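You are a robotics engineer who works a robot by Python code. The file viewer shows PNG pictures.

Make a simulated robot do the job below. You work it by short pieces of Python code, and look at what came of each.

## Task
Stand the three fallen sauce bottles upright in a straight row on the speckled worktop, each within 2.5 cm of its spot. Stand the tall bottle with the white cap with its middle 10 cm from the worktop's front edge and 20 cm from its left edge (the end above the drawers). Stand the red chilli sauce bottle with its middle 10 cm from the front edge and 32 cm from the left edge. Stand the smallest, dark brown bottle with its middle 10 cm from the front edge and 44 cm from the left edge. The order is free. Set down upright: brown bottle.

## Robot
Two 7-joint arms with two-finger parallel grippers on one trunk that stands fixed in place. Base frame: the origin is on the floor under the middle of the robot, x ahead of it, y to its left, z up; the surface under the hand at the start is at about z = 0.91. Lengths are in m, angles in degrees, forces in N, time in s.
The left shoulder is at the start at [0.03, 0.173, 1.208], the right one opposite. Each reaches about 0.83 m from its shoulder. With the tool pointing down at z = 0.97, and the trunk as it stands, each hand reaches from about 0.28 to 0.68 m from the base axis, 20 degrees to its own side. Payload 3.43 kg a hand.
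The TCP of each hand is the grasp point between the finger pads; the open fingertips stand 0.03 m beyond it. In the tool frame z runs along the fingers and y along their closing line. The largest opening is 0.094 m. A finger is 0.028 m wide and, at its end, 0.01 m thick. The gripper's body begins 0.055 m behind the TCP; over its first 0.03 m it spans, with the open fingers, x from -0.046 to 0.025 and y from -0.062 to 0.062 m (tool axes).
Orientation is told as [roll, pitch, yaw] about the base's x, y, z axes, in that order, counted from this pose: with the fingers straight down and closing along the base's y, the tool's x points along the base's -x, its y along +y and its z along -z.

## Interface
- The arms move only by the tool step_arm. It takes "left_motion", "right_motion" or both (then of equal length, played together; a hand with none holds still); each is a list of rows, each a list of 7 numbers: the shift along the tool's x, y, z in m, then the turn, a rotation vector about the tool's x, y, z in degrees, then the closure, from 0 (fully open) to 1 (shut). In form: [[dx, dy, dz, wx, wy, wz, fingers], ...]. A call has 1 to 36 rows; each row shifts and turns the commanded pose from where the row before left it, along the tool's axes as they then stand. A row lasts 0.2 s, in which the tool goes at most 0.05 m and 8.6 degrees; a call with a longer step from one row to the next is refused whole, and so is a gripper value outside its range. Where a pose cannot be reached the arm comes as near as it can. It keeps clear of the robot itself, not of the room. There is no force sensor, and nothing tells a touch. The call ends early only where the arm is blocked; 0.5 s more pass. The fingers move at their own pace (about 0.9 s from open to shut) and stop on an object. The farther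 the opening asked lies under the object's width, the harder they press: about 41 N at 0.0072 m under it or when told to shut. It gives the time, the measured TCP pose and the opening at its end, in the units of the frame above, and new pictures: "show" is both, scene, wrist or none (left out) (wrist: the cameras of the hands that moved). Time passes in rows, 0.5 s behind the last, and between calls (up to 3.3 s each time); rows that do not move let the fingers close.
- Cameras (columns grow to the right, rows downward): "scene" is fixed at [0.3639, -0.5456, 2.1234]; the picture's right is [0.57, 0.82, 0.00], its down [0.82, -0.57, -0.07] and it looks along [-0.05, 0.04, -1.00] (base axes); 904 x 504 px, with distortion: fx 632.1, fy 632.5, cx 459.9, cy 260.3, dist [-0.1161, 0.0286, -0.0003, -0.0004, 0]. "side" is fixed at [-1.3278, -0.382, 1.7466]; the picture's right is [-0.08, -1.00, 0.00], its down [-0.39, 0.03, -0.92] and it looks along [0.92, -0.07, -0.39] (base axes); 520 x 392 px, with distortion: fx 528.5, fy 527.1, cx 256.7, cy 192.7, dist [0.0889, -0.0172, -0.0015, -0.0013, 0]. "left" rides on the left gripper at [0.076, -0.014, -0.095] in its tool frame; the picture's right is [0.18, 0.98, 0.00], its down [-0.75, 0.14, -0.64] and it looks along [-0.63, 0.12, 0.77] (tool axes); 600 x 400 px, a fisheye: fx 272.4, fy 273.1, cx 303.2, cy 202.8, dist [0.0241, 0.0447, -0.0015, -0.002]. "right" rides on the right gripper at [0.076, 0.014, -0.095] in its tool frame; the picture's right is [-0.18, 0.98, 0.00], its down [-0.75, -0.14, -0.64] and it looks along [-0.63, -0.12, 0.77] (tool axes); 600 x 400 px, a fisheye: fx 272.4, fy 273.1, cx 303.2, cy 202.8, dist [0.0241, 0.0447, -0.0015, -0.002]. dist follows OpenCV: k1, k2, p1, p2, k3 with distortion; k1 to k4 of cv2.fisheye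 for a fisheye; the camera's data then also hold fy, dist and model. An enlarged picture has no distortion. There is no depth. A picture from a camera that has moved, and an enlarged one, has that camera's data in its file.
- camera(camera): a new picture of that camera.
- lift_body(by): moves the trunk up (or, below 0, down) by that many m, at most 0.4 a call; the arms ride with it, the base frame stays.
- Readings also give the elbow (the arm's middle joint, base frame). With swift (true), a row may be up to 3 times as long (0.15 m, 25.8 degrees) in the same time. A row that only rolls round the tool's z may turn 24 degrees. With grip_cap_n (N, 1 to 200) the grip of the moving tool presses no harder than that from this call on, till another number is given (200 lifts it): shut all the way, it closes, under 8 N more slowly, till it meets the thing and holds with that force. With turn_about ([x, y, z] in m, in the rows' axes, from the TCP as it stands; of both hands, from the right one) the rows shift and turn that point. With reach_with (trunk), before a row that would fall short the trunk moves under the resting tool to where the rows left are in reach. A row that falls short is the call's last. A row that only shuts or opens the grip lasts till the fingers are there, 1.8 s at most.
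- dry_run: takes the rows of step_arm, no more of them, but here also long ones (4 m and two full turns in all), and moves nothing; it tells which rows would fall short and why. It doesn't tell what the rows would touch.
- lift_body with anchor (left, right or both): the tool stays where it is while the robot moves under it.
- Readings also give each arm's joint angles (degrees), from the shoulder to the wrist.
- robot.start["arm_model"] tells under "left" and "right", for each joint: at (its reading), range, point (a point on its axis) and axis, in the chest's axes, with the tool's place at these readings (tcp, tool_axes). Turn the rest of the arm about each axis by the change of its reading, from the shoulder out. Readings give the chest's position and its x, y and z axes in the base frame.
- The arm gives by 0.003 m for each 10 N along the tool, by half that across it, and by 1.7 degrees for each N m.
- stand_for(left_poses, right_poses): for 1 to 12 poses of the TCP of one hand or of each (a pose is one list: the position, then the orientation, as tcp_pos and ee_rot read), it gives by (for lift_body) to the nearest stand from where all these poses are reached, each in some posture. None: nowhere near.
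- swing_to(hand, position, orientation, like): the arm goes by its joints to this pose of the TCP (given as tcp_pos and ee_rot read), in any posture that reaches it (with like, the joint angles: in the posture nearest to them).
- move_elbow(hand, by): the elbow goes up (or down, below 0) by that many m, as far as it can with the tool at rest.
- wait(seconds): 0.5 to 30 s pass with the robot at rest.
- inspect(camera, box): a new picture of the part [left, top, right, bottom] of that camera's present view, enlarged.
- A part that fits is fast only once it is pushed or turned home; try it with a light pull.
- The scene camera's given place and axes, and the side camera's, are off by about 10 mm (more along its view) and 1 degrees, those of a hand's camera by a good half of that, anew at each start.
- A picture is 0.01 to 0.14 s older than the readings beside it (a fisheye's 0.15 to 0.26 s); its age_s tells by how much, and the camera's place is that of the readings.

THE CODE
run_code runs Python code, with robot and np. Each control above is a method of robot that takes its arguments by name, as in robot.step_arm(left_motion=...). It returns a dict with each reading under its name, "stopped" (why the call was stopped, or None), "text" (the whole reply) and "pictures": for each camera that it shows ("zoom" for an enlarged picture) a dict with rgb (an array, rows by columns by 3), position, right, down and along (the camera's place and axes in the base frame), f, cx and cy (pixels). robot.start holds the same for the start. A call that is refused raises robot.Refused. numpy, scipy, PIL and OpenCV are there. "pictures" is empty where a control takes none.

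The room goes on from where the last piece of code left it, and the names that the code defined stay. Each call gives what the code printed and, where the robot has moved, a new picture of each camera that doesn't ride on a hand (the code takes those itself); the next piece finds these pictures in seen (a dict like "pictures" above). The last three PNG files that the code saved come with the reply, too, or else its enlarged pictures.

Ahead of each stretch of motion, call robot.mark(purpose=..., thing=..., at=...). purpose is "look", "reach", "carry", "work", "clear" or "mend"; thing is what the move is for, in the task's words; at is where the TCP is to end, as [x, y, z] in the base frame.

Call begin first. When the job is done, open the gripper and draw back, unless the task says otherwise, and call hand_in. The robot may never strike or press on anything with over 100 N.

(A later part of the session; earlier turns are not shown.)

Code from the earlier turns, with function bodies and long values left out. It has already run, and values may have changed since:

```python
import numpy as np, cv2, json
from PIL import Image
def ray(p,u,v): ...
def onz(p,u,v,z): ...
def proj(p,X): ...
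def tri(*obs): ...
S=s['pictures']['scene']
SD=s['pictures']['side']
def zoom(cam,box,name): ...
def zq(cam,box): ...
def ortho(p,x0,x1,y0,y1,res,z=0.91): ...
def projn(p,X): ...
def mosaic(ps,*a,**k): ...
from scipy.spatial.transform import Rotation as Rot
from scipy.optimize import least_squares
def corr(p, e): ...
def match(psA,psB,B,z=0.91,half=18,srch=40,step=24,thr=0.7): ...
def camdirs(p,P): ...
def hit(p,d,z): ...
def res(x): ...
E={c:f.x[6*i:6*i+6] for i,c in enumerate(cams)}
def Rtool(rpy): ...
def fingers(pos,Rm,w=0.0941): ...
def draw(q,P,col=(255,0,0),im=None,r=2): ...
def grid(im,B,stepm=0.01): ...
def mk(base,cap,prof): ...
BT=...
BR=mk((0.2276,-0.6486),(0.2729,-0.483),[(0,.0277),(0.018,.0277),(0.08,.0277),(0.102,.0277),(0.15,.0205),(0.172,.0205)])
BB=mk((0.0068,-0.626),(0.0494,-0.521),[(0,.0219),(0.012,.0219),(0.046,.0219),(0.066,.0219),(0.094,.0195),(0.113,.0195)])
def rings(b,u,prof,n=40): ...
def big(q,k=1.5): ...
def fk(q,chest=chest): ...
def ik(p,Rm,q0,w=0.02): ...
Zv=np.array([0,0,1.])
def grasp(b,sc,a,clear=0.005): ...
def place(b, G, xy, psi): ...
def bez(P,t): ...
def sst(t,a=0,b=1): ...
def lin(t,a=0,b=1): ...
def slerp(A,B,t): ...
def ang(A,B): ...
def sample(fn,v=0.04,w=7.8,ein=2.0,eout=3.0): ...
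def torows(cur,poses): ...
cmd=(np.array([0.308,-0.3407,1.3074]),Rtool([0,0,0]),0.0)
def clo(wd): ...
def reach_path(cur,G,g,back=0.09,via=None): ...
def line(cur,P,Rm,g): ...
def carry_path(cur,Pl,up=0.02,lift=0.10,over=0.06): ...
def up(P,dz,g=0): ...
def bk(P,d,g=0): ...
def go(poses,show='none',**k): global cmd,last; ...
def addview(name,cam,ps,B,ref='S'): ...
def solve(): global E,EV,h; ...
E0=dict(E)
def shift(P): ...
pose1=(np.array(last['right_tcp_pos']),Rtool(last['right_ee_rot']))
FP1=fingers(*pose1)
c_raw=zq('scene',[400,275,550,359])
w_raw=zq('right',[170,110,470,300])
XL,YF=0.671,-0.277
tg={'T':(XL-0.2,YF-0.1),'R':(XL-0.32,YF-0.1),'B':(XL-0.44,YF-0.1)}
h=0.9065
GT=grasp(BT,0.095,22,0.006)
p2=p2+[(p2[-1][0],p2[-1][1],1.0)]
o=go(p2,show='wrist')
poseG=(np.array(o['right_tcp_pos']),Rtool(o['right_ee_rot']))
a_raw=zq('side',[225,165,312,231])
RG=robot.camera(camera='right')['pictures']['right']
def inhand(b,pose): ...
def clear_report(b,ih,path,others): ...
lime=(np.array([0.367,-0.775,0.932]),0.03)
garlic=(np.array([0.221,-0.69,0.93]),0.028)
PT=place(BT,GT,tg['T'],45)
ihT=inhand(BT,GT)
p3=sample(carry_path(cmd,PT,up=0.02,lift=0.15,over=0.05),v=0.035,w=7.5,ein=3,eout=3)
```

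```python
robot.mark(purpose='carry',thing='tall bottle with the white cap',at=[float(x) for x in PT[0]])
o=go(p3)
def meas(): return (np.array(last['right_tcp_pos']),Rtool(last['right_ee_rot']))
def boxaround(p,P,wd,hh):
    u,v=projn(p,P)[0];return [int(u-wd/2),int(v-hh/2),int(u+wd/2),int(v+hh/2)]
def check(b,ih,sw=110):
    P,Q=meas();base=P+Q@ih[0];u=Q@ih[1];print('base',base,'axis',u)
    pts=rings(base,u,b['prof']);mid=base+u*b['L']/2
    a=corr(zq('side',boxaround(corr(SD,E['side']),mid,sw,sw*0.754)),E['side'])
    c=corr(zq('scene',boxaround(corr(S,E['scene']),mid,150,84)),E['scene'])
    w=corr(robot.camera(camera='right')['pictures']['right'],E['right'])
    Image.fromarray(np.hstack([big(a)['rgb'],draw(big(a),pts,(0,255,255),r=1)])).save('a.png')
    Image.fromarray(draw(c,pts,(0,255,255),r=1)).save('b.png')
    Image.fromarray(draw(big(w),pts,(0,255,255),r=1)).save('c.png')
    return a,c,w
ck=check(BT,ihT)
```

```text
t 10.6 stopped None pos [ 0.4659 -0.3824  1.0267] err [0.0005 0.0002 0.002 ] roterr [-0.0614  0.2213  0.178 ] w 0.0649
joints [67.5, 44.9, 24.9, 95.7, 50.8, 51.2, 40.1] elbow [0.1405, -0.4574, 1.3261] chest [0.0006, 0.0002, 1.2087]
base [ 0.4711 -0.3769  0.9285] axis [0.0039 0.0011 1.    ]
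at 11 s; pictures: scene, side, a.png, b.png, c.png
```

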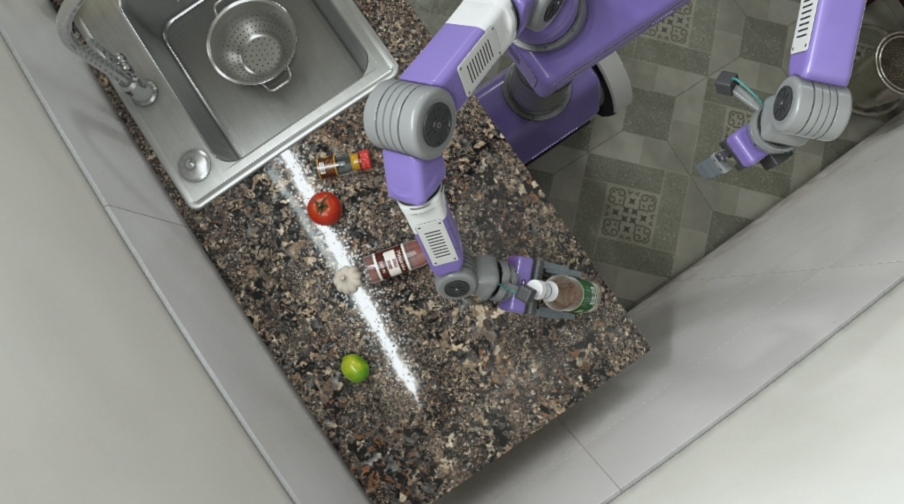

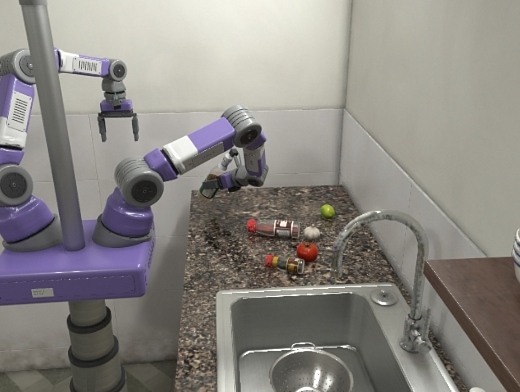

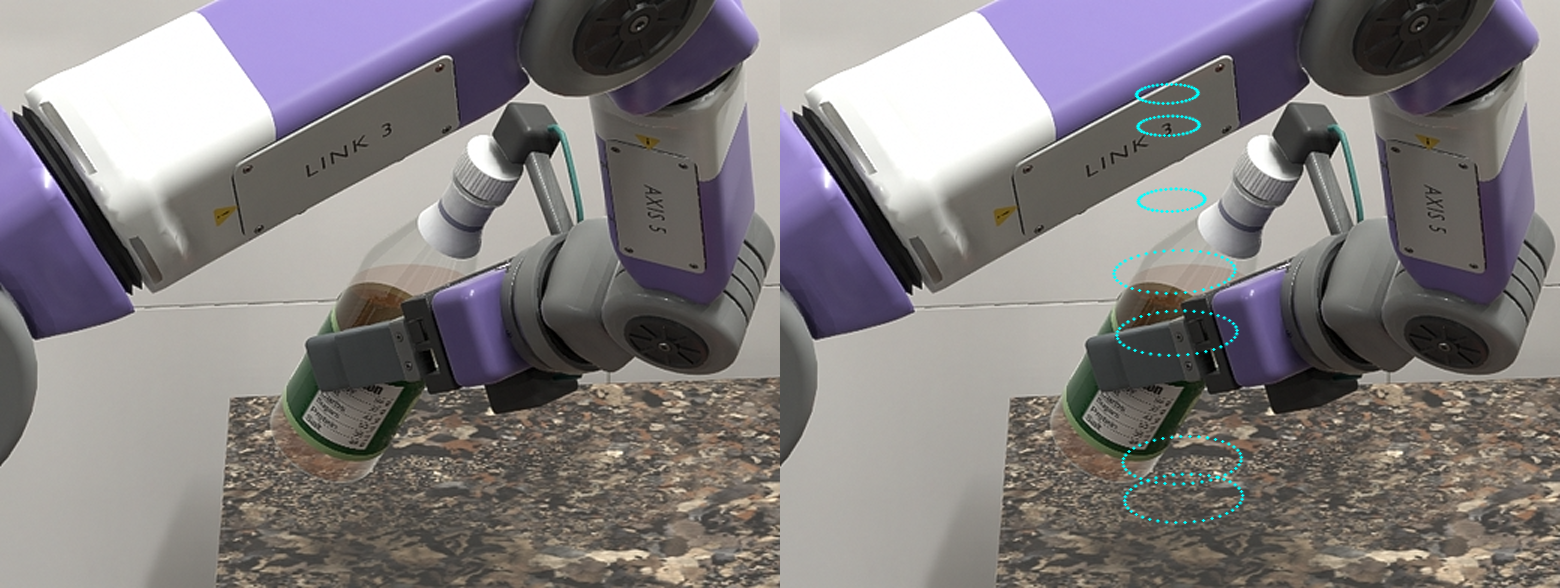

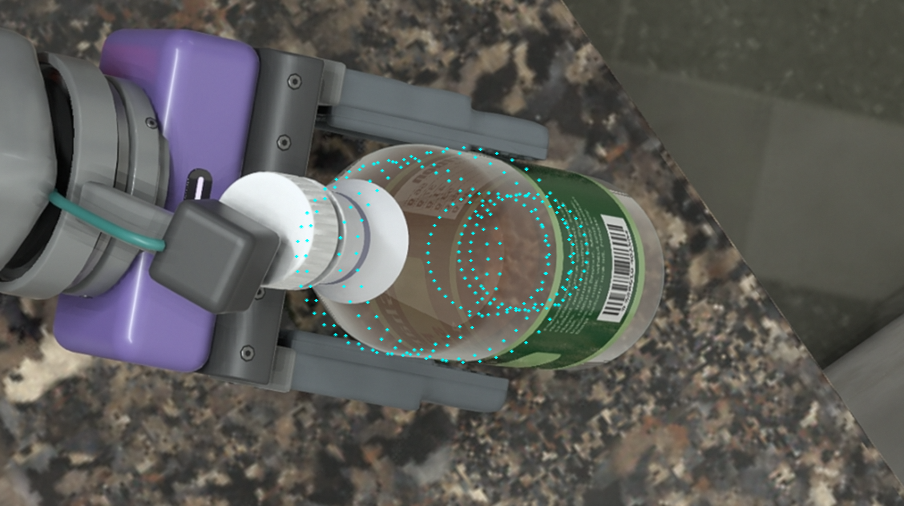

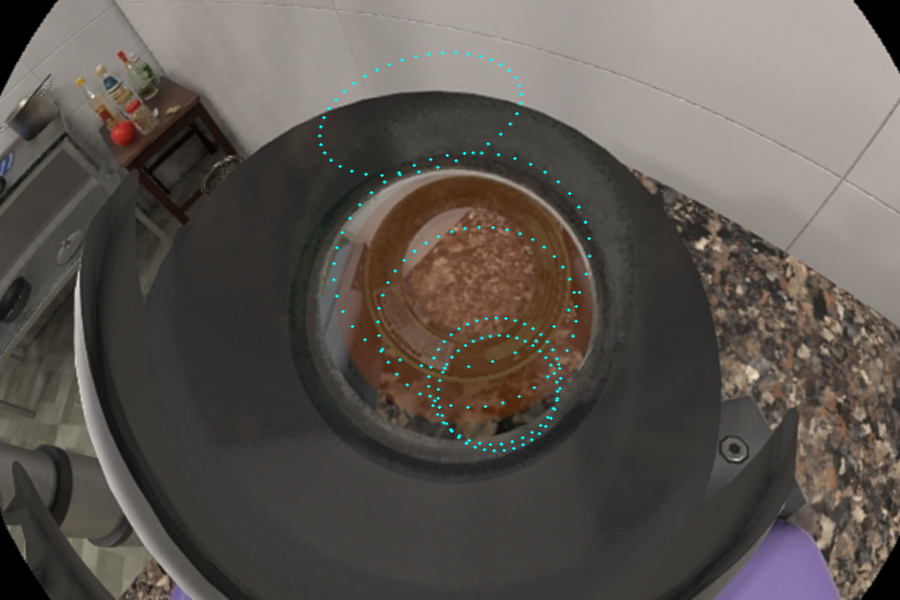

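```python
a,c,w=ck;A=big(a);P,Q=meas()
X1,e1=tri((A,497,157),(c,267,230));X2,e2=tri((A,450,232),(c,355,241));print(X1,e1,X2,e2,np.linalg.norm(X1-X2))
print('tool',Q.T@(X1-P),Q.T@(X2-P),ihT)
def ihmod(ih,x):
    Ry=Rot.from_rotvec([0,np.radians(x[0]),0]).as_matrix()
    return Ry@ih[0]+np.array([x[1],x[3] if len(x)>3 else 0,x[2]]),Ry@ih[1]
def circ_res(p,base,u,s_,r_,uv):
    q=projn(p,rings(base,u,[(s_,r_)],720));return [np.min(np.linalg.norm(q-np.array(k),axis=1)) for k in uv]
def rf(x):
    ih=ihmod(ihT,x);base=P+Q@ih[0];u=Q@ih[1];r=[]
    for p,s_,uv in ((A,.224,(497,157)),(c,.224,(267,230)),(A,.167,(450,232)),(c,.167,(355,241))): r+=list(projn(p,base+u*s_)[0]-uv)
    r+=circ_res(A,base,u,.022,.0311,[(283,412),(300,440),(330,457),(365,461)])
    r+=circ_res(c,base,u,.022,.0311,[(645,260),(637,215),(625,320)])
    return r
f=least_squares(rf,[25,0,0,0],x_scale=[1,.001,.001,.001],diff_step=None);print(f.x,np.round(f.fun,1))
ihT2=ihmod(ihT,f.x)
ck=check(BT,ihT2)
```

```text
[ 0.429  -0.429   1.1317] [0.0011, 0.0011] [ 0.4484 -0.4049  1.0855] [0.0009, 0.0009] 0.05550454946856446
tool [ 0.0749  0.0065 -0.0943] [ 0.0438  0.0033 -0.0484] (array([-0.0881,  0.    ,  0.0442]), array([ 0.9272, -0.    , -0.3746]))
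[33.9255 -0.0028  0.0059  0.0024] [ -8.1   3.3  -0.6 -12.6  -4.6   3.7   0.8  -1.    5.6   5.2   2.5   0.7
   3.   16.2  14.4]
base [ 0.5137 -0.3374  0.9445] axis [-0.3902 -0.395   0.8317]
at 11 s; pictures: a.png, b.png, c.png
```

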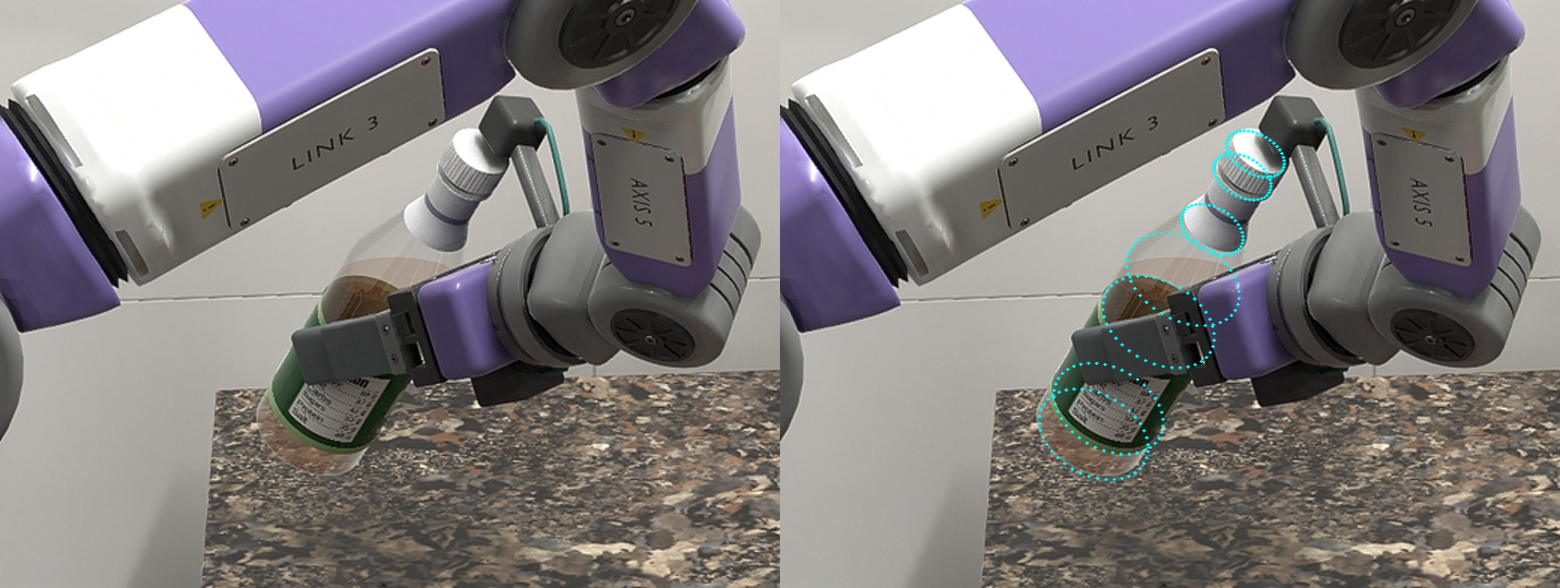

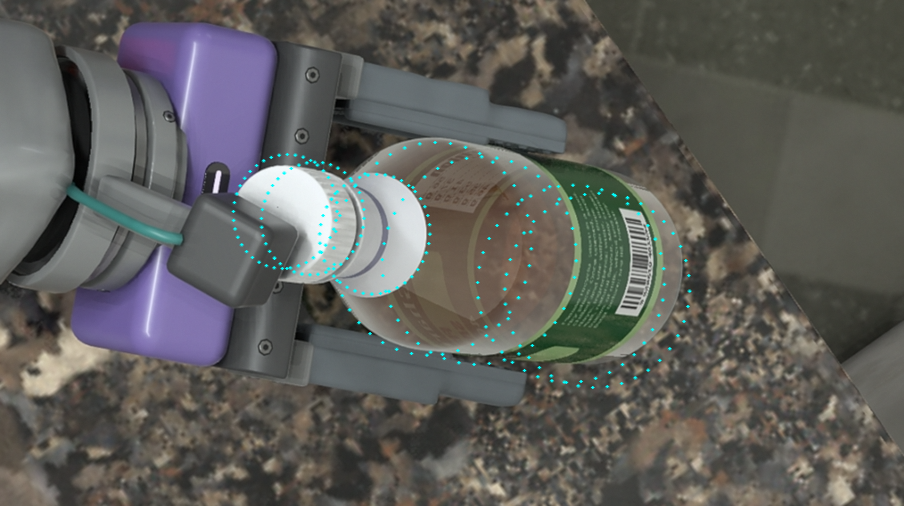

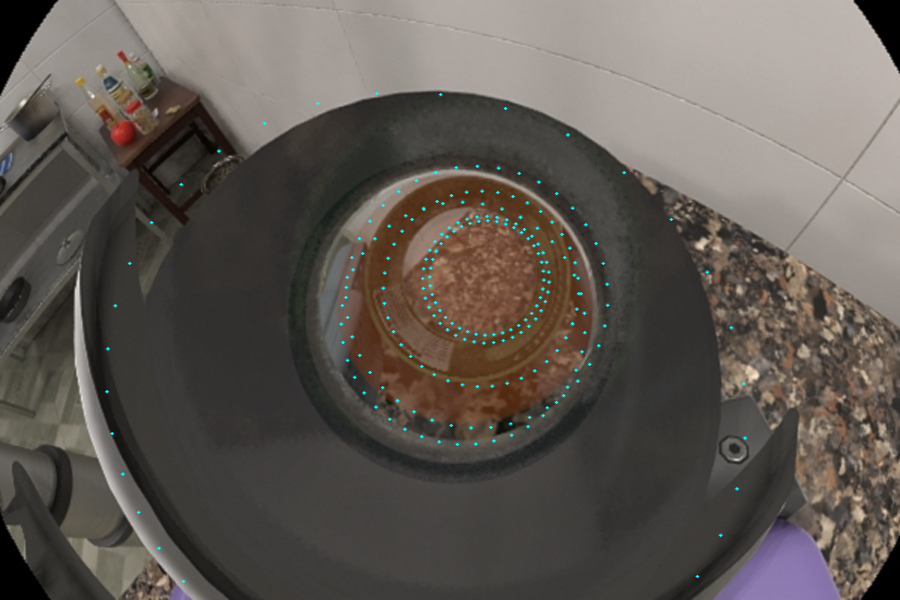

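```python
base=P+Q@ihT2[0];u=Q@ihT2[1]
a=big(corr(zq('side',boxaround(corr(SD,E['side']),base+u*0.11,87,66)),E['side']),2.2)
c=big(corr(zq('scene',boxaround(corr(S,E['scene']),base+u*0.12,110,62)),E['scene']),1.4)
w=big(corr(zq('right',[190,90,430,320]),E['right']),1.5)
for n,q in zip('abc',(a,c,w)): Image.fromarray(q['rgb']).save(n+'.png');print(q['rgb'].shape)
```

```text
(862, 1144, 3)
(708, 1266, 3)
(900, 900, 3)
at 11 s; pictures: a.png, b.png, c.png
```

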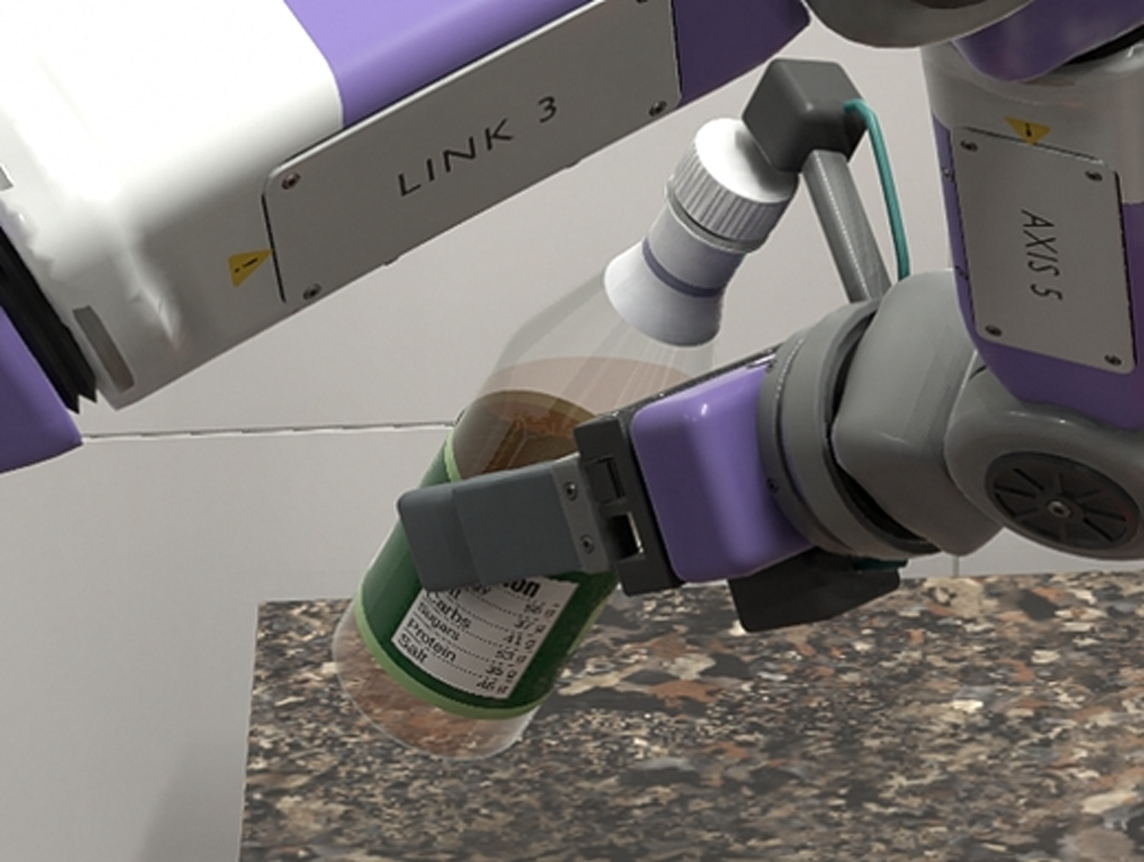

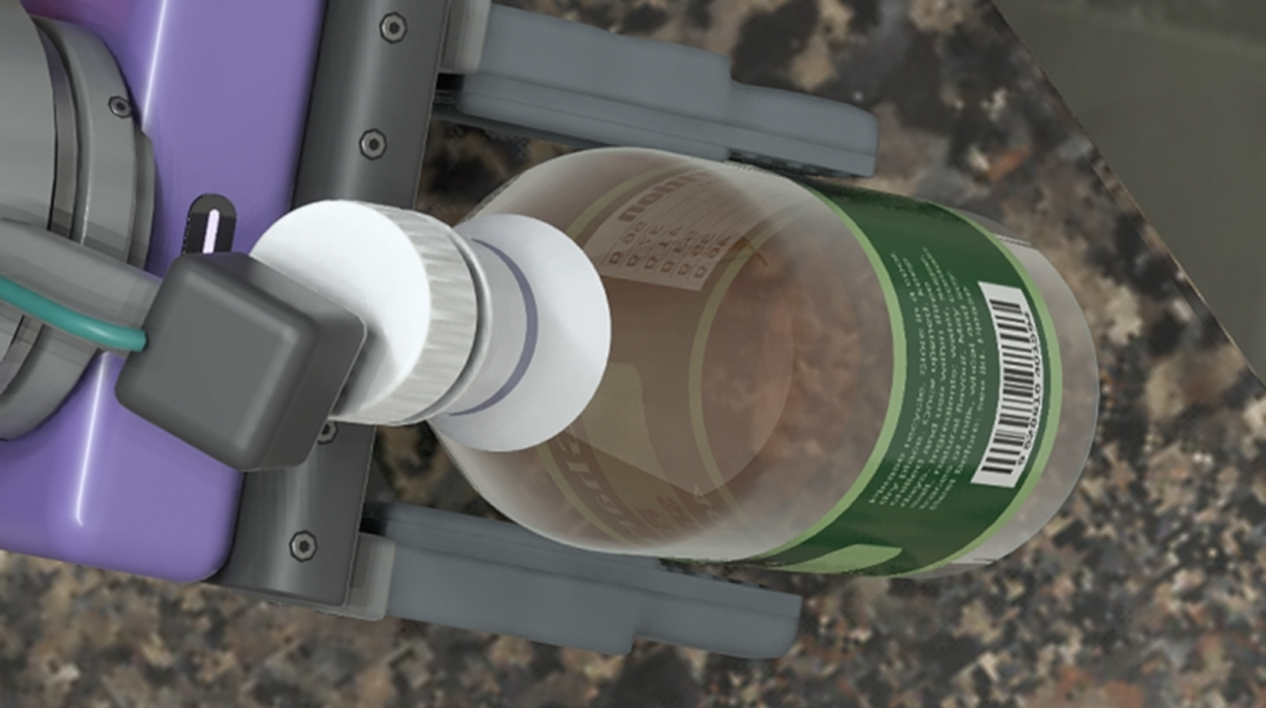

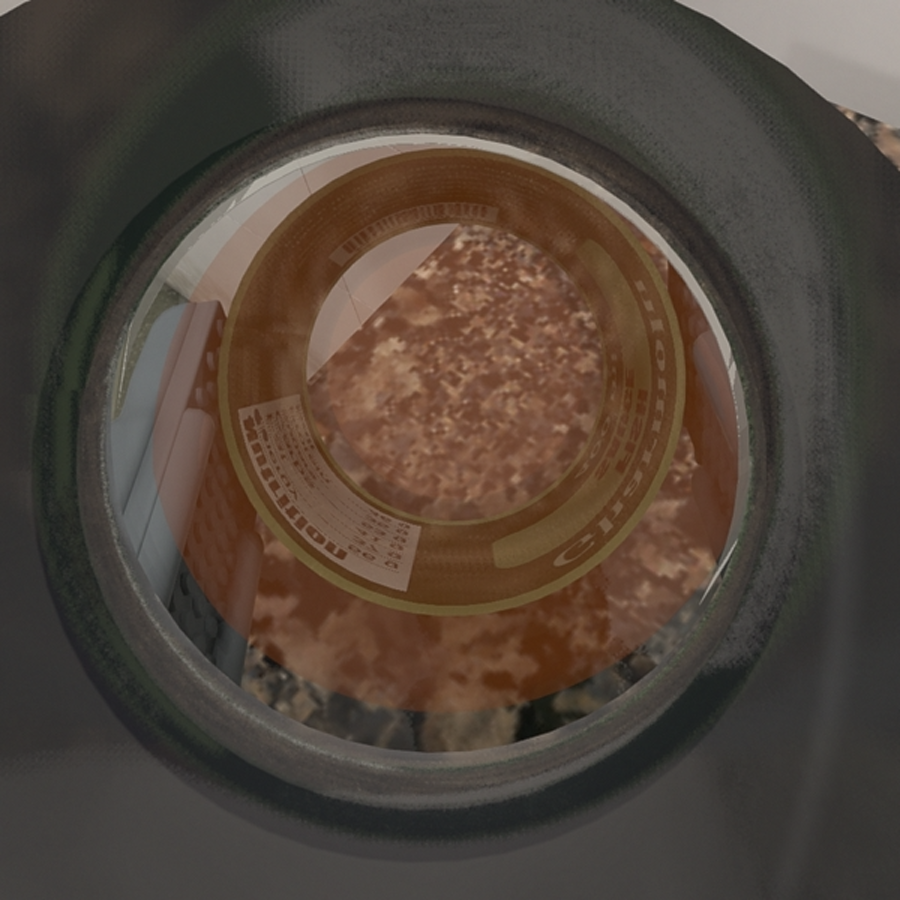

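```python
def fitpose(b0,u0,obs):
    e1=np.cross(u0,[1,0.2,0]);e1/=np.linalg.norm(e1);e2=np.cross(u0,e1)
    def mkp(x):
        u=u0+x[3]*e1+x[4]*e2;return b0+x[:3],u/np.linalg.norm(u)
    def r(x):
        b,u=mkp(x);out=[]
        for p,s_,r_,uv,wt in obs:
            cen=b+u*s_
            for k in uv:
                o_,d=ray(p,*k)
                q=projn(p,rings(b,u,[(s_,r_)],1440));dd=np.linalg.norm(q-np.array(k),axis=1);i=dd.argmin()
                t=q[(i+1)%1440]-q[i-1];t/=np.linalg.norm(t)
                out.append(wt*(t[0]*(k[1]-q[i,1])-t[1]*(k[0]-q[i,0]))*np.linalg.norm(cen-o_)/p['f']*1000)
        return out
    f=least_squares(r,np.zeros(5),x_scale=[.001]*3+[.01]*2,loss='soft_l1');print('res mm',np.round(f.fun,1));return mkp(f.x)
obs=[(a,.022,.0311,[(357,615),(375,660),(420,697),(480,717),(530,712)],1),
     (a,.167,.0168,[(604,285),(615,310),(650,336),(690,345),(715,337),(612,262)],1),
     (a,.224,.015,[(697,140),(725,119),(712,175),(750,198),(785,200)],1),
     (c,.022,.0311,[(1062,380),(1050,305),(1010,250),(1040,470),(990,535)],1),
     (c,.094,.0311,[(893,360),(880,280),(835,208),(870,455),(810,530)],1),
     (c,.167,.0168,[(610,330),(590,255),(520,214),(580,412),(505,451)],1),
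     (c,.224,.015,[(430,305),(405,232),(335,200),(270,228),(405,380)],1),
     (w,.094,.0311,[(219,380),(450,615),(685,380),(450,149),(290,550),(615,550)],.5),
     (w,.022,.0311,[(307,370),(455,521),(605,372),(455,224)],.5)]
bb,uu=fitpose(base,u,obs);print(bb,uu)
ihT3=(Q.T@(bb-P),Q.T@uu);print(ihT3,np.degrees(np.arccos(uu[2])))
pts=rings(bb,uu,BT['prof'],60)
for n,q in zip('abc',(a,c,w)): Image.fromarray(draw(q,pts,(0,255,255),r=1)).save(n+'.png')
```

```text
res mm [-1.1 -0.5 -0.8 -0.6  1.1 -0.1 -0.  -0.3  0.2  1.7 -0.1 -0.5 -0.5  0.2
  0.4  1.2 -0.6  0.3  0.  -1.1 -0.9 -0.1  0.2  0.8 -0.2  0.4  0.1  0.8
  0.8  0.3  0.8  0.5  0.4  0.1 -0.1  0.7  1.2 -1.   0.3  2.4 -0.2 -0.8
  1.4 -1.   0.1  2.2]
[ 0.5081 -0.3333  0.9464] [-0.3594 -0.426   0.8303]
(array([-0.0499, -0.0045,  0.0902]), array([ 0.5589,  0.0438, -0.8281])) 33.87355115915221
at 11 s; pictures: a.png, b.png, c.png
```

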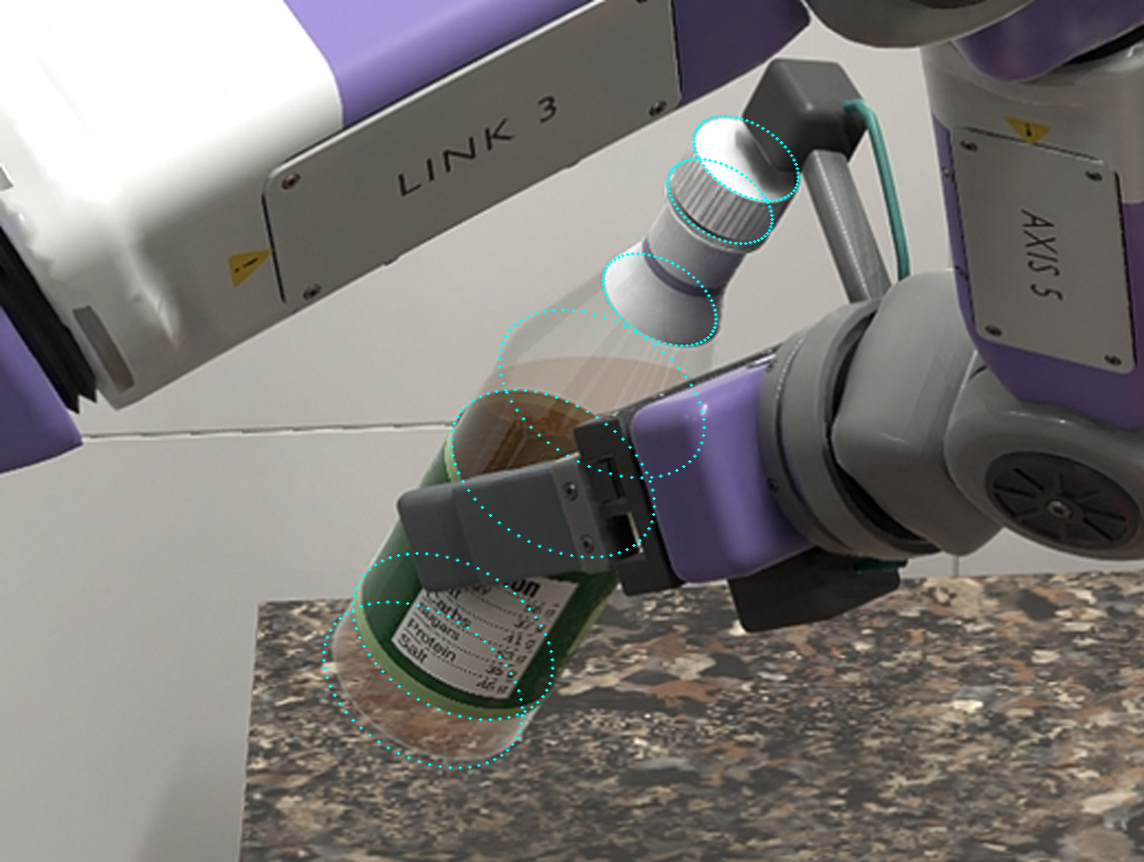

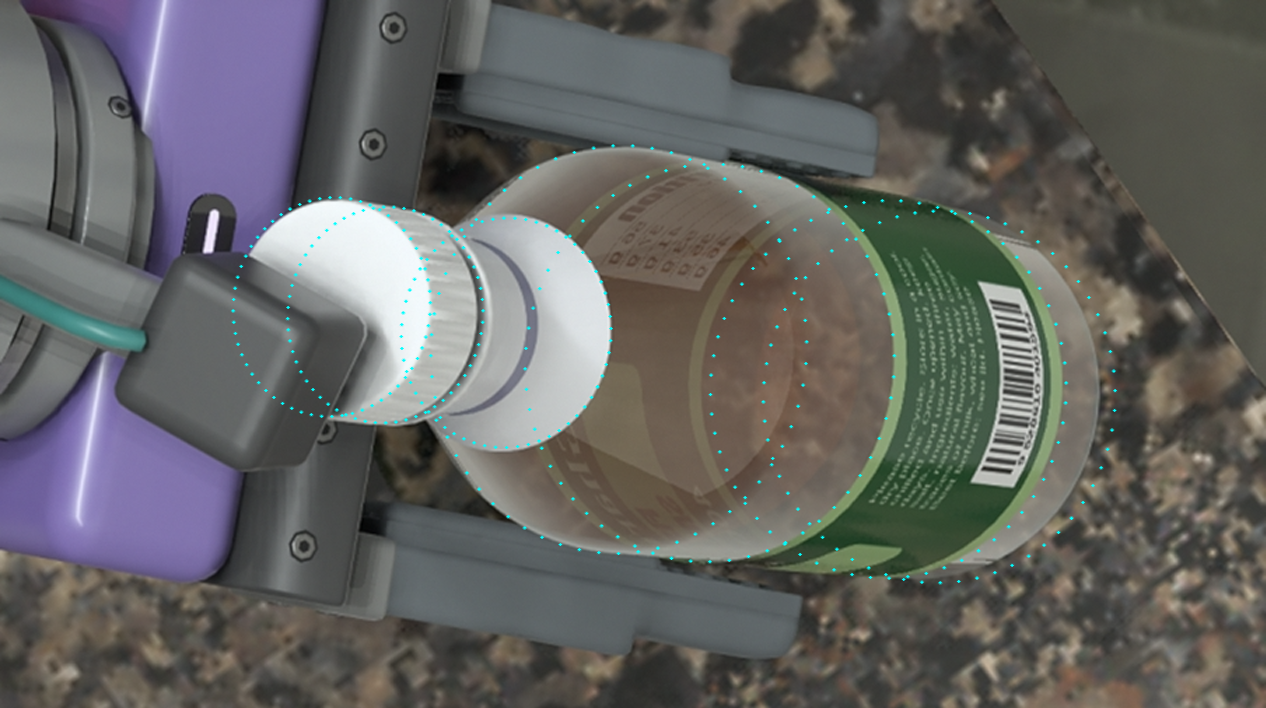

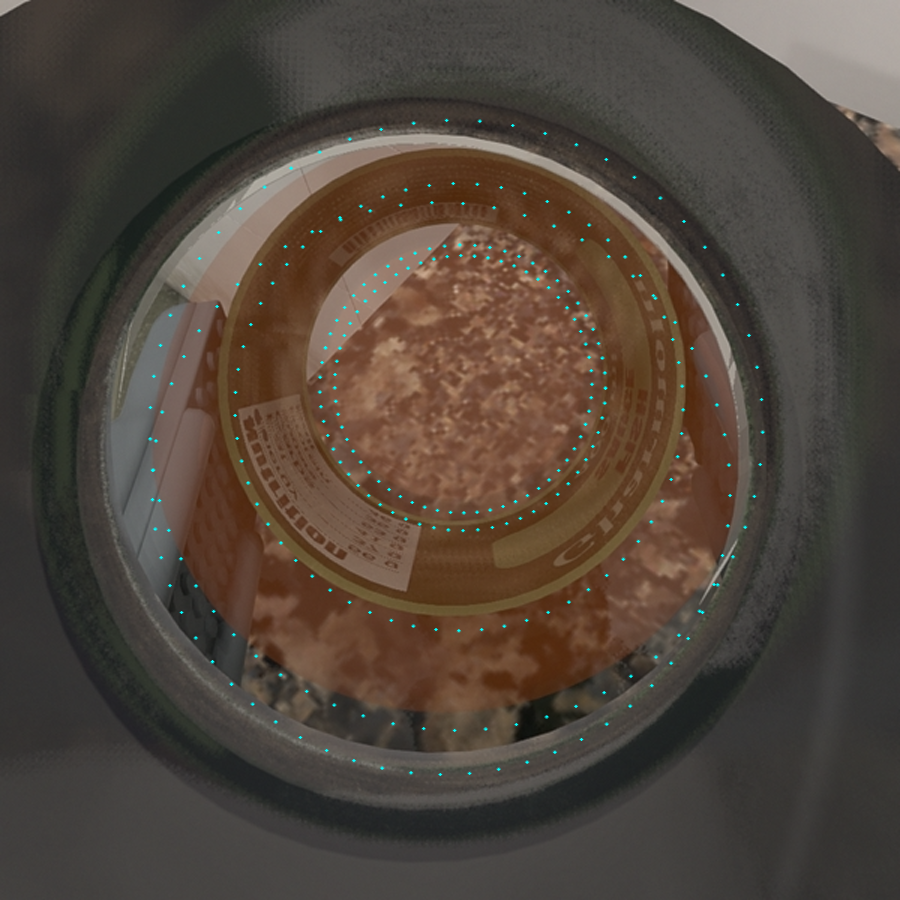

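```python
def align(u,v=Zv):
    ax=np.cross(u,v);return Rot.from_rotvec(ax/np.linalg.norm(ax)*np.arctan2(np.linalg.norm(ax),u@v)).as_matrix()
def level(ih,Q,xy,dz):
    Q2=align(Q@ih[1])@Q
    return np.array([*xy,h+dz])-Q2@ih[0],Q2
P2,Q2=level(ihT3,cmd[1],tg['T'],0.012)
c0=cmd
p4=sample(lambda t:(bez([c0[0],(c0[0]+P2)/2+Zv*0.008,P2],t),slerp(c0[1],Q2,t),1.0),v=0.03,w=6.5,ein=2,eout=2.5)
clear_report(BT,ihT3,p4,[BR])
print(robot.dry_run(right_motion=torows(cmd,p4))['text'])
robot.mark(purpose='mend',thing='tall bottle with the white cap',at=[float(x) for x in P2])
o=go(p4)
ck=check(BT,ihT3)
```

```text
0 [ 0.4653 -0.3827  1.0252] low 0.021 [0.186]
1 [ 0.4653 -0.3828  1.0264] low 0.019 [0.188]
2 [ 0.4651 -0.3829  1.0271] low 0.017 [0.188]
3 [ 0.465  -0.3831  1.0269] low 0.016 [0.187]
4 [ 0.4649 -0.3832  1.0257] low 0.014 [0.183]
5 [ 0.4648 -0.3834  1.0237] low 0.013 [0.175]
6 [ 0.4647 -0.3835  1.0219] low 0.012 [0.17]
7 [ 0.4647 -0.3835  1.0213] low 0.012 [0.169]
every row is in reach
t 12.8 stopped None pos [ 0.4636 -0.3844  1.0209] err [-0.0011 -0.0009 -0.0004] roterr [ 0.2501 -0.1996  0.1555] w 0.0649
joints [42.4, 32.0, 5.1, 100.2, 28.8, 34.2, 68.3] elbow [0.1826, -0.3857, 1.4019] chest [0.0007, -0.0, 1.2087]
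base [ 0.4703 -0.3774  0.9182] axis [-0.0035 -0.0044  1.    ]
at 13 s; pictures: scene, side, a.png, b.png, c.png
```

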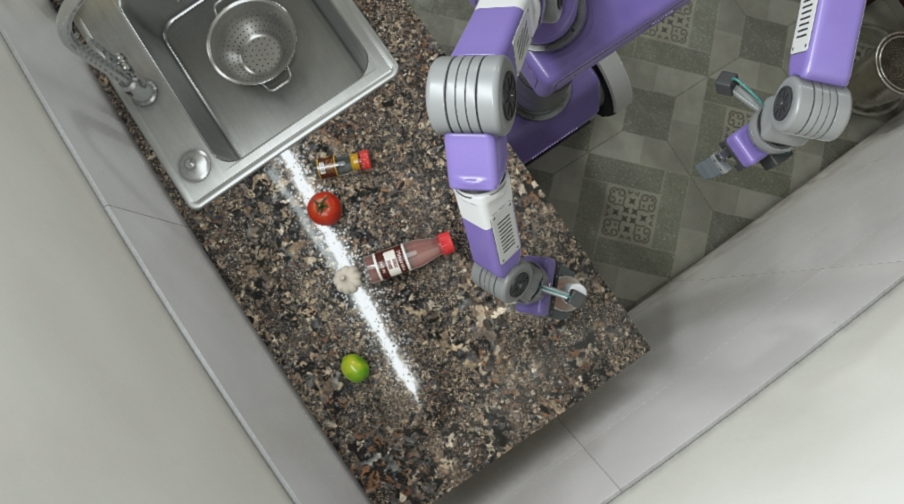

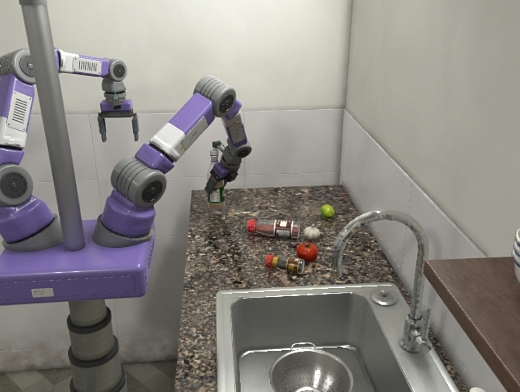

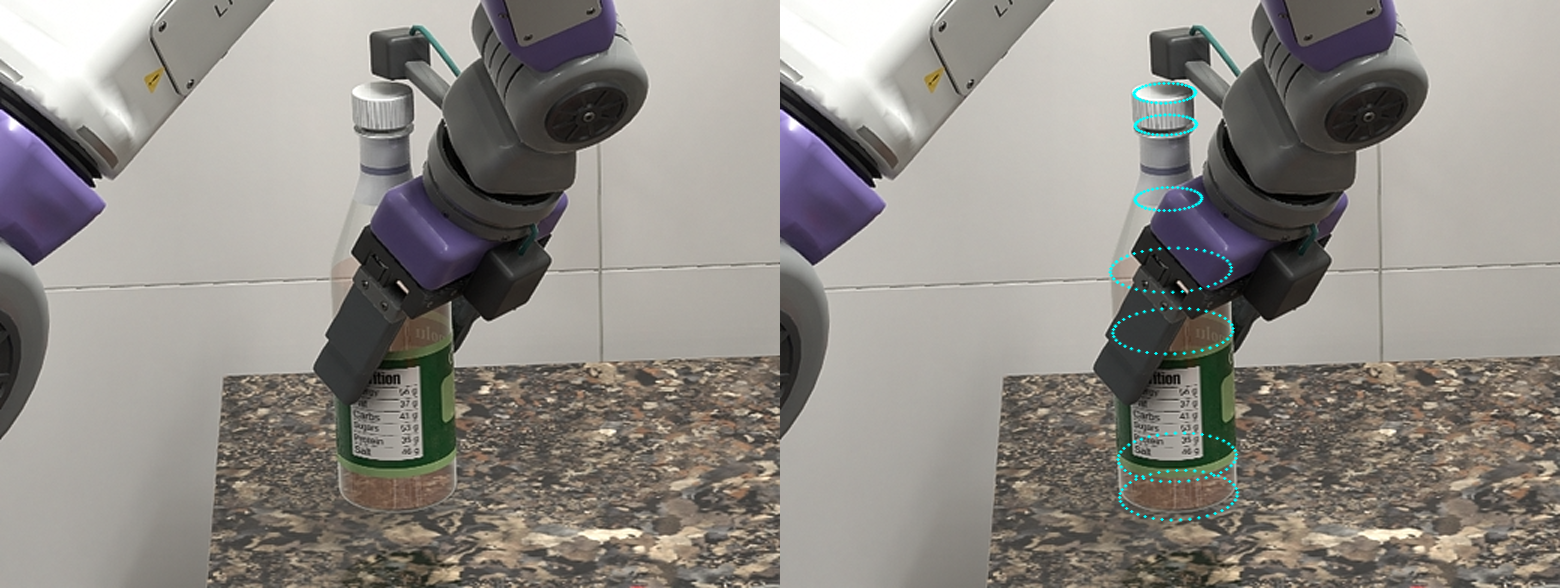

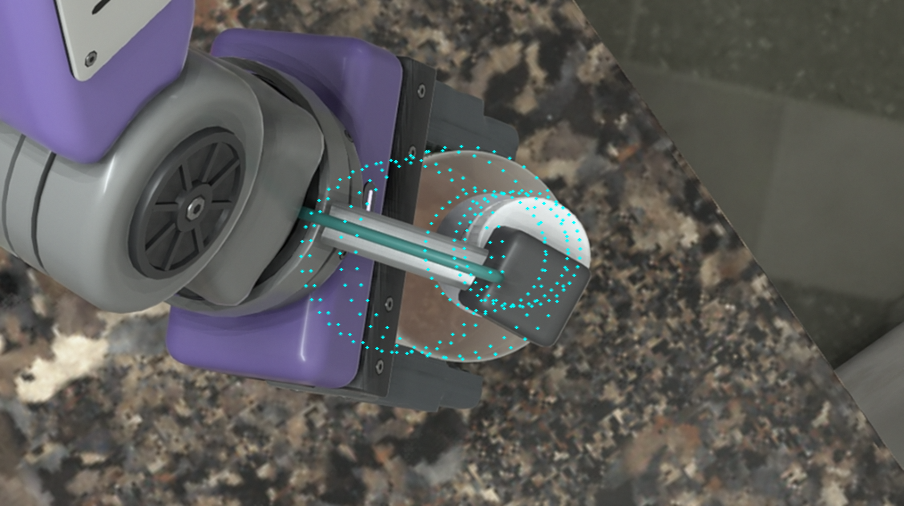

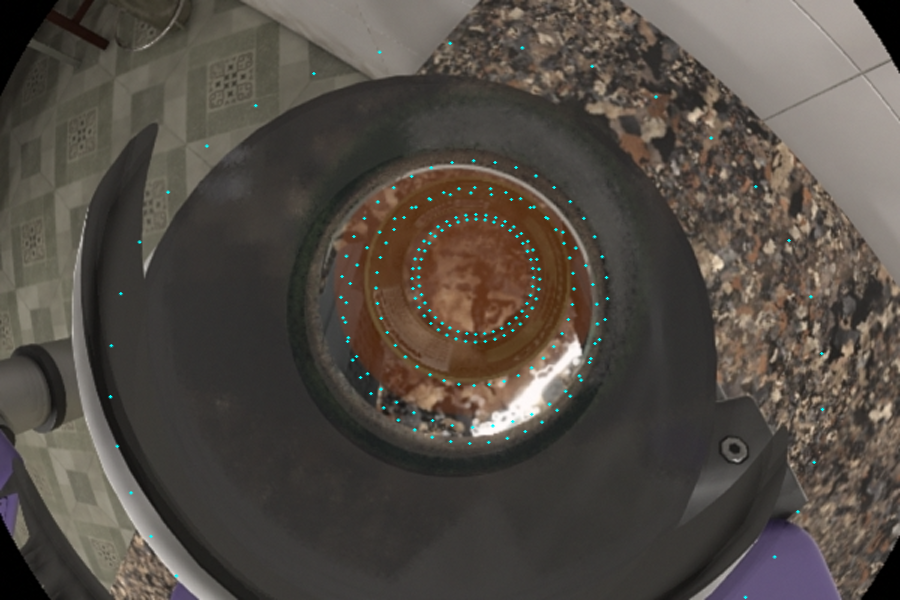

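```python
P3=cmd[0]+np.array([0.0005,0.0004,-0.0135])
robot.mark(purpose='carry',thing='tall bottle with the white cap',at=[float(x) for x in P3])
o=go(sample(line(cmd,P3,cmd[1],1.0),v=0.007,ein=1,eout=2))
P,Q=meas();base=P+Q@ihT3[0];print(base,Q@ihT3[1])
a=big(corr(zq('side',boxaround(corr(SD,E['side']),base+Zv*0.03,60,45)),E['side']),1.5)
Image.fromarray(np.hstack([a['rgb'],draw(a,np.vstack([rings(base,Q@ihT3[1],BT['prof'][1:]),rings(np.array([*base[:2],h]),Zv,[(0,0.028)])]),(0,255,255),r=1)])).save('a.png')
```

```text
t 13.8 stopped None pos [ 0.4648 -0.3832  1.0086] err [-0.0004 -0.0001  0.0008] roterr [ 0.3236 -0.2674  0.0555] w 0.0649
joints [43.1, 33.7, 5.6, 100.2, 29.6, 32.8, 66.9] elbow [0.1812, -0.3903, 1.3939] chest [0.0007, -0.0, 1.2087]
[ 0.4716 -0.3761  0.9059] [-0.0047 -0.0057  1.    ]
at 14 s; pictures: scene, side, a.png
```

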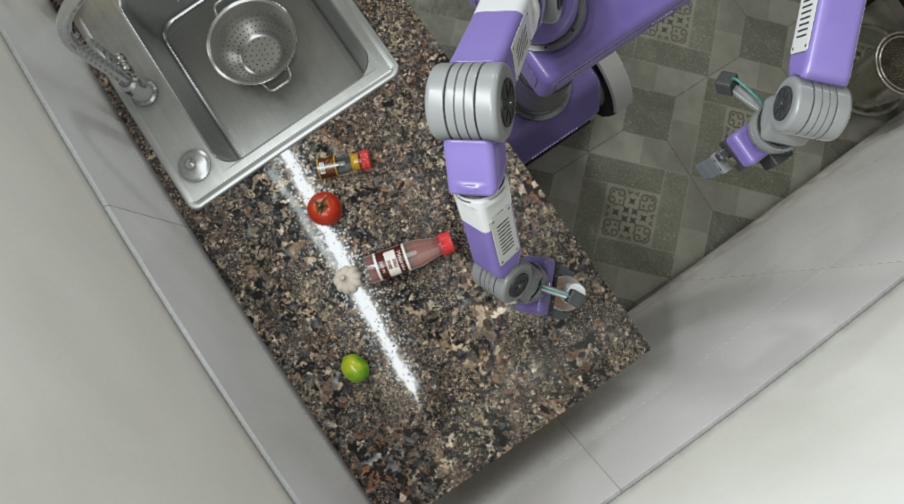

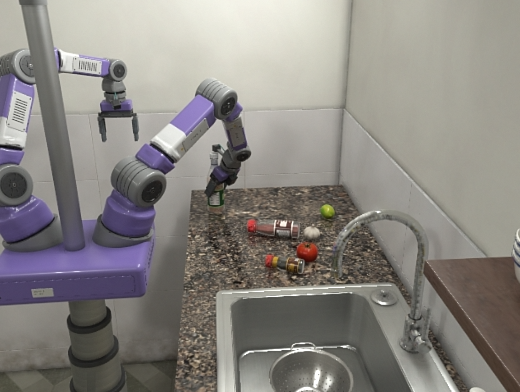

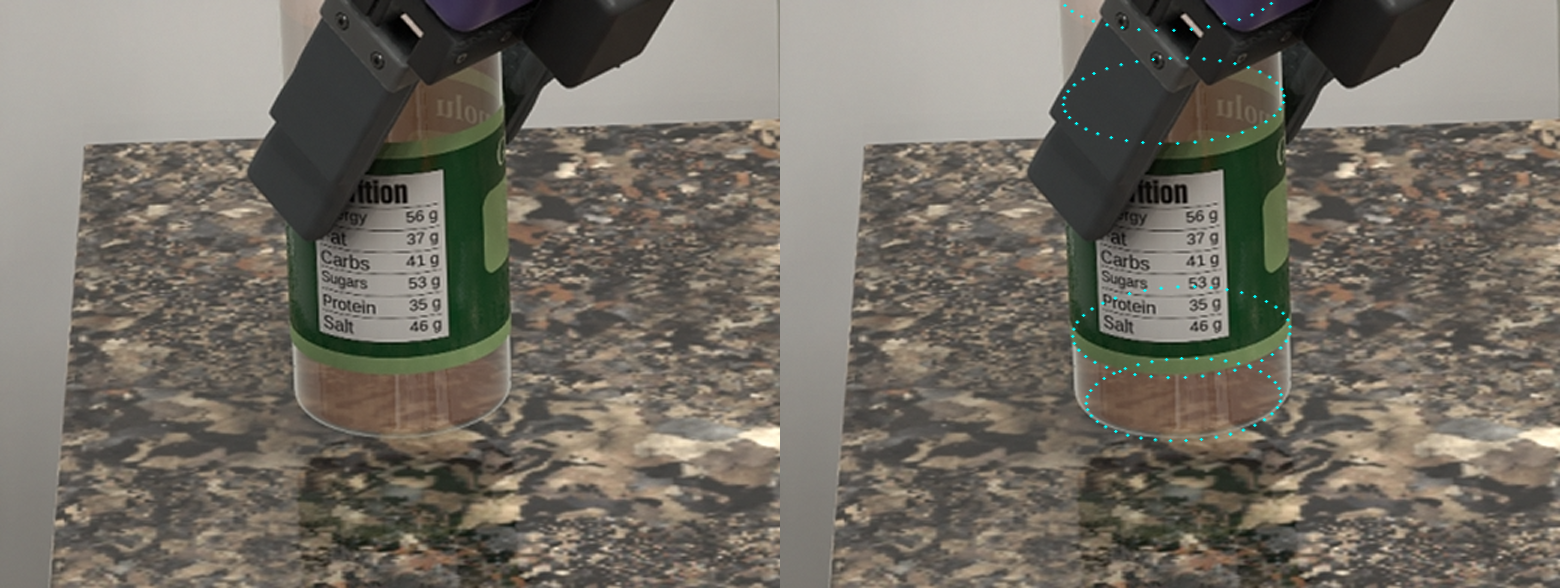

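```python
def gpts(P,Q,g):
    wd=0.0941*(1-g);L=[]
    for sy in(-1,1):
        for x in(-.014,0,.014):
            for z_ in np.linspace(-.055,.03,9):
                for y in (wd/2,wd/2+(0.01 if z_>0.007 else 0.015)): L.append([x,sy*y,z_])
    for x in(-.025,.025):
        for y in np.linspace(-.062,.062,11):
            for z_ in(-.055,-.08,-.11): L.append([x,y,z_])
    for x in(.068,.105):
        for y in(-.004,.03):
            for z_ in(-.09,-.125): L.append([x,y,z_])
    for y in(-.02,.02):
        for z_ in(-.08,-.12): L.append([-.052,y,z_])
    for t in np.linspace(0,2*np.pi,12,endpoint=False):
        for z_,r_ in((-.13,.045),(-.205,.06),(-.25,.04)): L.append([r_*np.cos(t),r_*np.sin(t),z_])
    return P+np.array(L)@Q.T
def dist_to(pts,ob):
    if isinstance(ob,dict):
        d=pts-ob['b'];s0=d@ob['u'];rr=np.linalg.norm(d-np.outer(s0,ob['u']),axis=1)
        ss=np.linspace(0,ob['L'],60);pr=np.interp(ss,*np.array(ob['prof']).T)
        return np.hypot(np.maximum(rr[:,None]-pr[None],0),s0[:,None]-ss[None]).min()
    return (np.linalg.norm(pts-ob[0],axis=1)-ob[1]).min()
def greport(path,obs):
    for k,(P,Q,g) in enumerate(path):
        pts=gpts(P,Q,g);print(k,P,'g %.2f low %.3f'%(g,pts[:,2].min()-h),np.round([dist_to(pts,ob) for ob in obs],3))
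def standing(b,xy): return dict(b,b=np.array([*xy,h]),u=Zv)
ST=standing(BT,base[:2])
def grasp2(b,sc,a,back):
    Rm=grasp(b,sc,a)[1];return b['b']+sc*b['u']-Rm[:,2]*back,Rm
GR=grasp2(BR,0.072,15,0.018);gR=clo(0.082)
d45=np.array([np.cos(np.pi/4),np.sin(np.pi/4),0])
Pc=cmd[0]-d45*0.075+Zv*0.03
p5=[(cmd[0],cmd[1],0.0)]+sample(line(cmd,Pc,cmd[1],0.0),v=0.03,ein=2,eout=1)
p6=sample(reach_path(p5[-1],GR,gR,back=0.07,via=[Pc-d45*0.05+Zv*0.03]),ein=1.5)
greport(p5+p6,[ST,BR,garlic])
print(robot.dry_run(right_motion=torows(cmd,p5+p6))['text'])
```

```text
0 [ 0.4652 -0.3831  1.0078] g 0.00 low 0.066 [0.001 0.152 0.286]
1 [ 0.4614 -0.3869  1.0099] g 0.00 low 0.068 [0.001 0.149 0.284]
2 [ 0.45   -0.3982  1.0163] g 0.00 low 0.075 [0.011 0.142 0.276]
3 [ 0.4349 -0.4134  1.0249] g 0.00 low 0.083 [0.021 0.136 0.262]
4 [ 0.4197 -0.4286  1.0335] g 0.00 low 0.092 [0.034 0.133 0.25 ]
5 [ 0.4122 -0.4361  1.0378] g 0.00 low 0.096 [0.042 0.133 0.243]
6 [ 0.4076 -0.4404  1.0413] g 0.00 low 0.099 [0.046 0.135 0.243]
7 [ 0.3921 -0.4534  1.0504] g 0.00 low 0.107 [0.061 0.117 0.241]
8 [ 0.3716 -0.4685  1.0588] g 0.00 low 0.115 [0.073 0.097 0.239]
9 [ 0.3492 -0.4843  1.0651] g 0.00 low 0.122 [0.084 0.082 0.233]
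10 [ 0.326  -0.5003  1.0684] g 0.01 low 0.126 [0.097 0.078 0.209]
11 [ 0.3032 -0.516   1.0681] g 0.04 low 0.127 [0.111 0.078 0.185]
12 [ 0.2823 -0.531   1.0631] g 0.08 low 0.123 [0.126 0.074 0.163]
13 [ 0.2653 -0.5444  1.0522] g 0.12 low 0.112 [0.142 0.065 0.141]
14 [ 0.2557 -0.5536  1.0377] g 0.13 low 0.098 [0.148 0.053 0.122]
15 [ 0.2522 -0.5585  1.0251] g 0.13 low 0.086 [0.15  0.043 0.11 ]
16 [ 0.2515 -0.5602  1.0192] g 0.13 low 0.080 [0.149 0.039 0.106]
every row is in reach
at 14 s; pictures: scene, side
```

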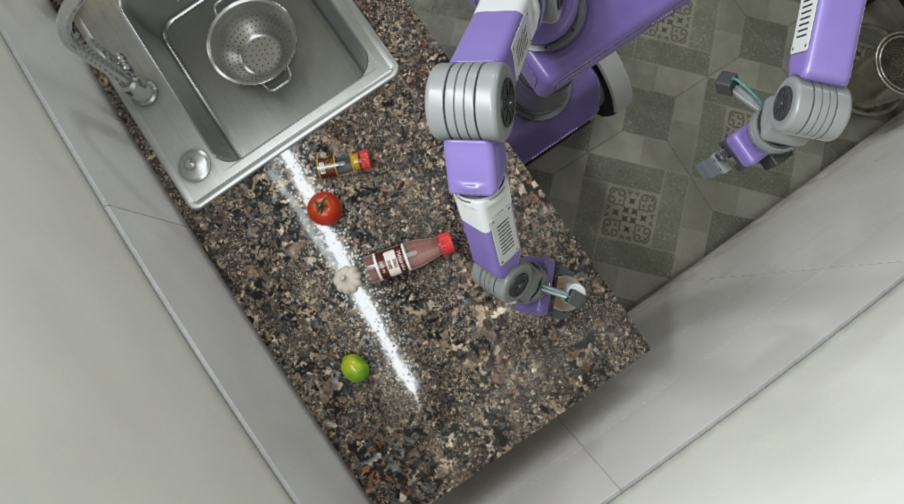

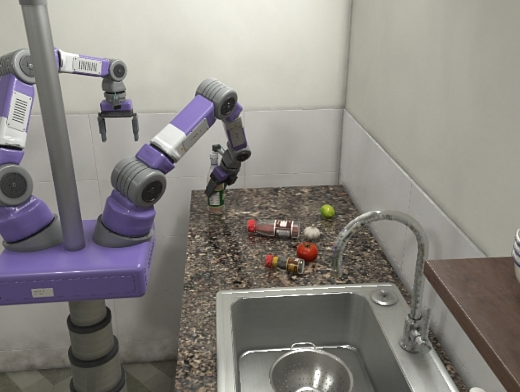

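```python
robot.mark(purpose='clear',thing='tall bottle with the white cap',at=[float(x) for x in Pc])
o=go(p5)
if o['stopped'] is None:
    robot.mark(purpose='reach',thing='red chilli sauce bottle',at=[float(x) for x in GR[0]])
    o=go(p6)
R2=robot.camera(camera='right')['pictures']['right']
ZR2=[zq('right',b) for b in ([200,0,400,200],[60,0,260,200],[340,0,540,200],[200,100,400,260])]
PP=np.vstack([rings(b['b'],b['u'],b['prof']) for b in (ST,BR,BB)])
Image.fromarray(draw(big(corr(R2,E['right'])),PP,(0,255,255),r=1)).save('a.png')
a=big(corr(zq('side',[180,140,330,253]),E['side']),2)
Image.fromarray(draw(a,PP,(0,255,255),r=1)).save('b.png')
```

```text
t 16.1 stopped None pos [ 0.4113 -0.4352  1.0395] err [-0.0009  0.0009  0.0017] roterr [-0.1187  0.138   0.1554] w 0.0936
joints [49.7, 27.1, 3.7, 100.6, 28.7, 41.6, 62.4] elbow [0.148, -0.3927, 1.4142] chest [0.0004, 0.0002, 1.2087]
t 18.9 stopped None pos [ 0.2497 -0.5605  1.0194] err [-0.0018 -0.0003  0.0002] roterr [ 0.    -0.     0.199] w 0.0815
joints [34.5, 20.9, -22.5, 111.4, -34.8, 27.1, 80.3] elbow [0.141, -0.3618, 1.4465] chest [-0.0002, 0.0007, 1.2079]
at 19 s; pictures: scene, side, a.png, b.png
```

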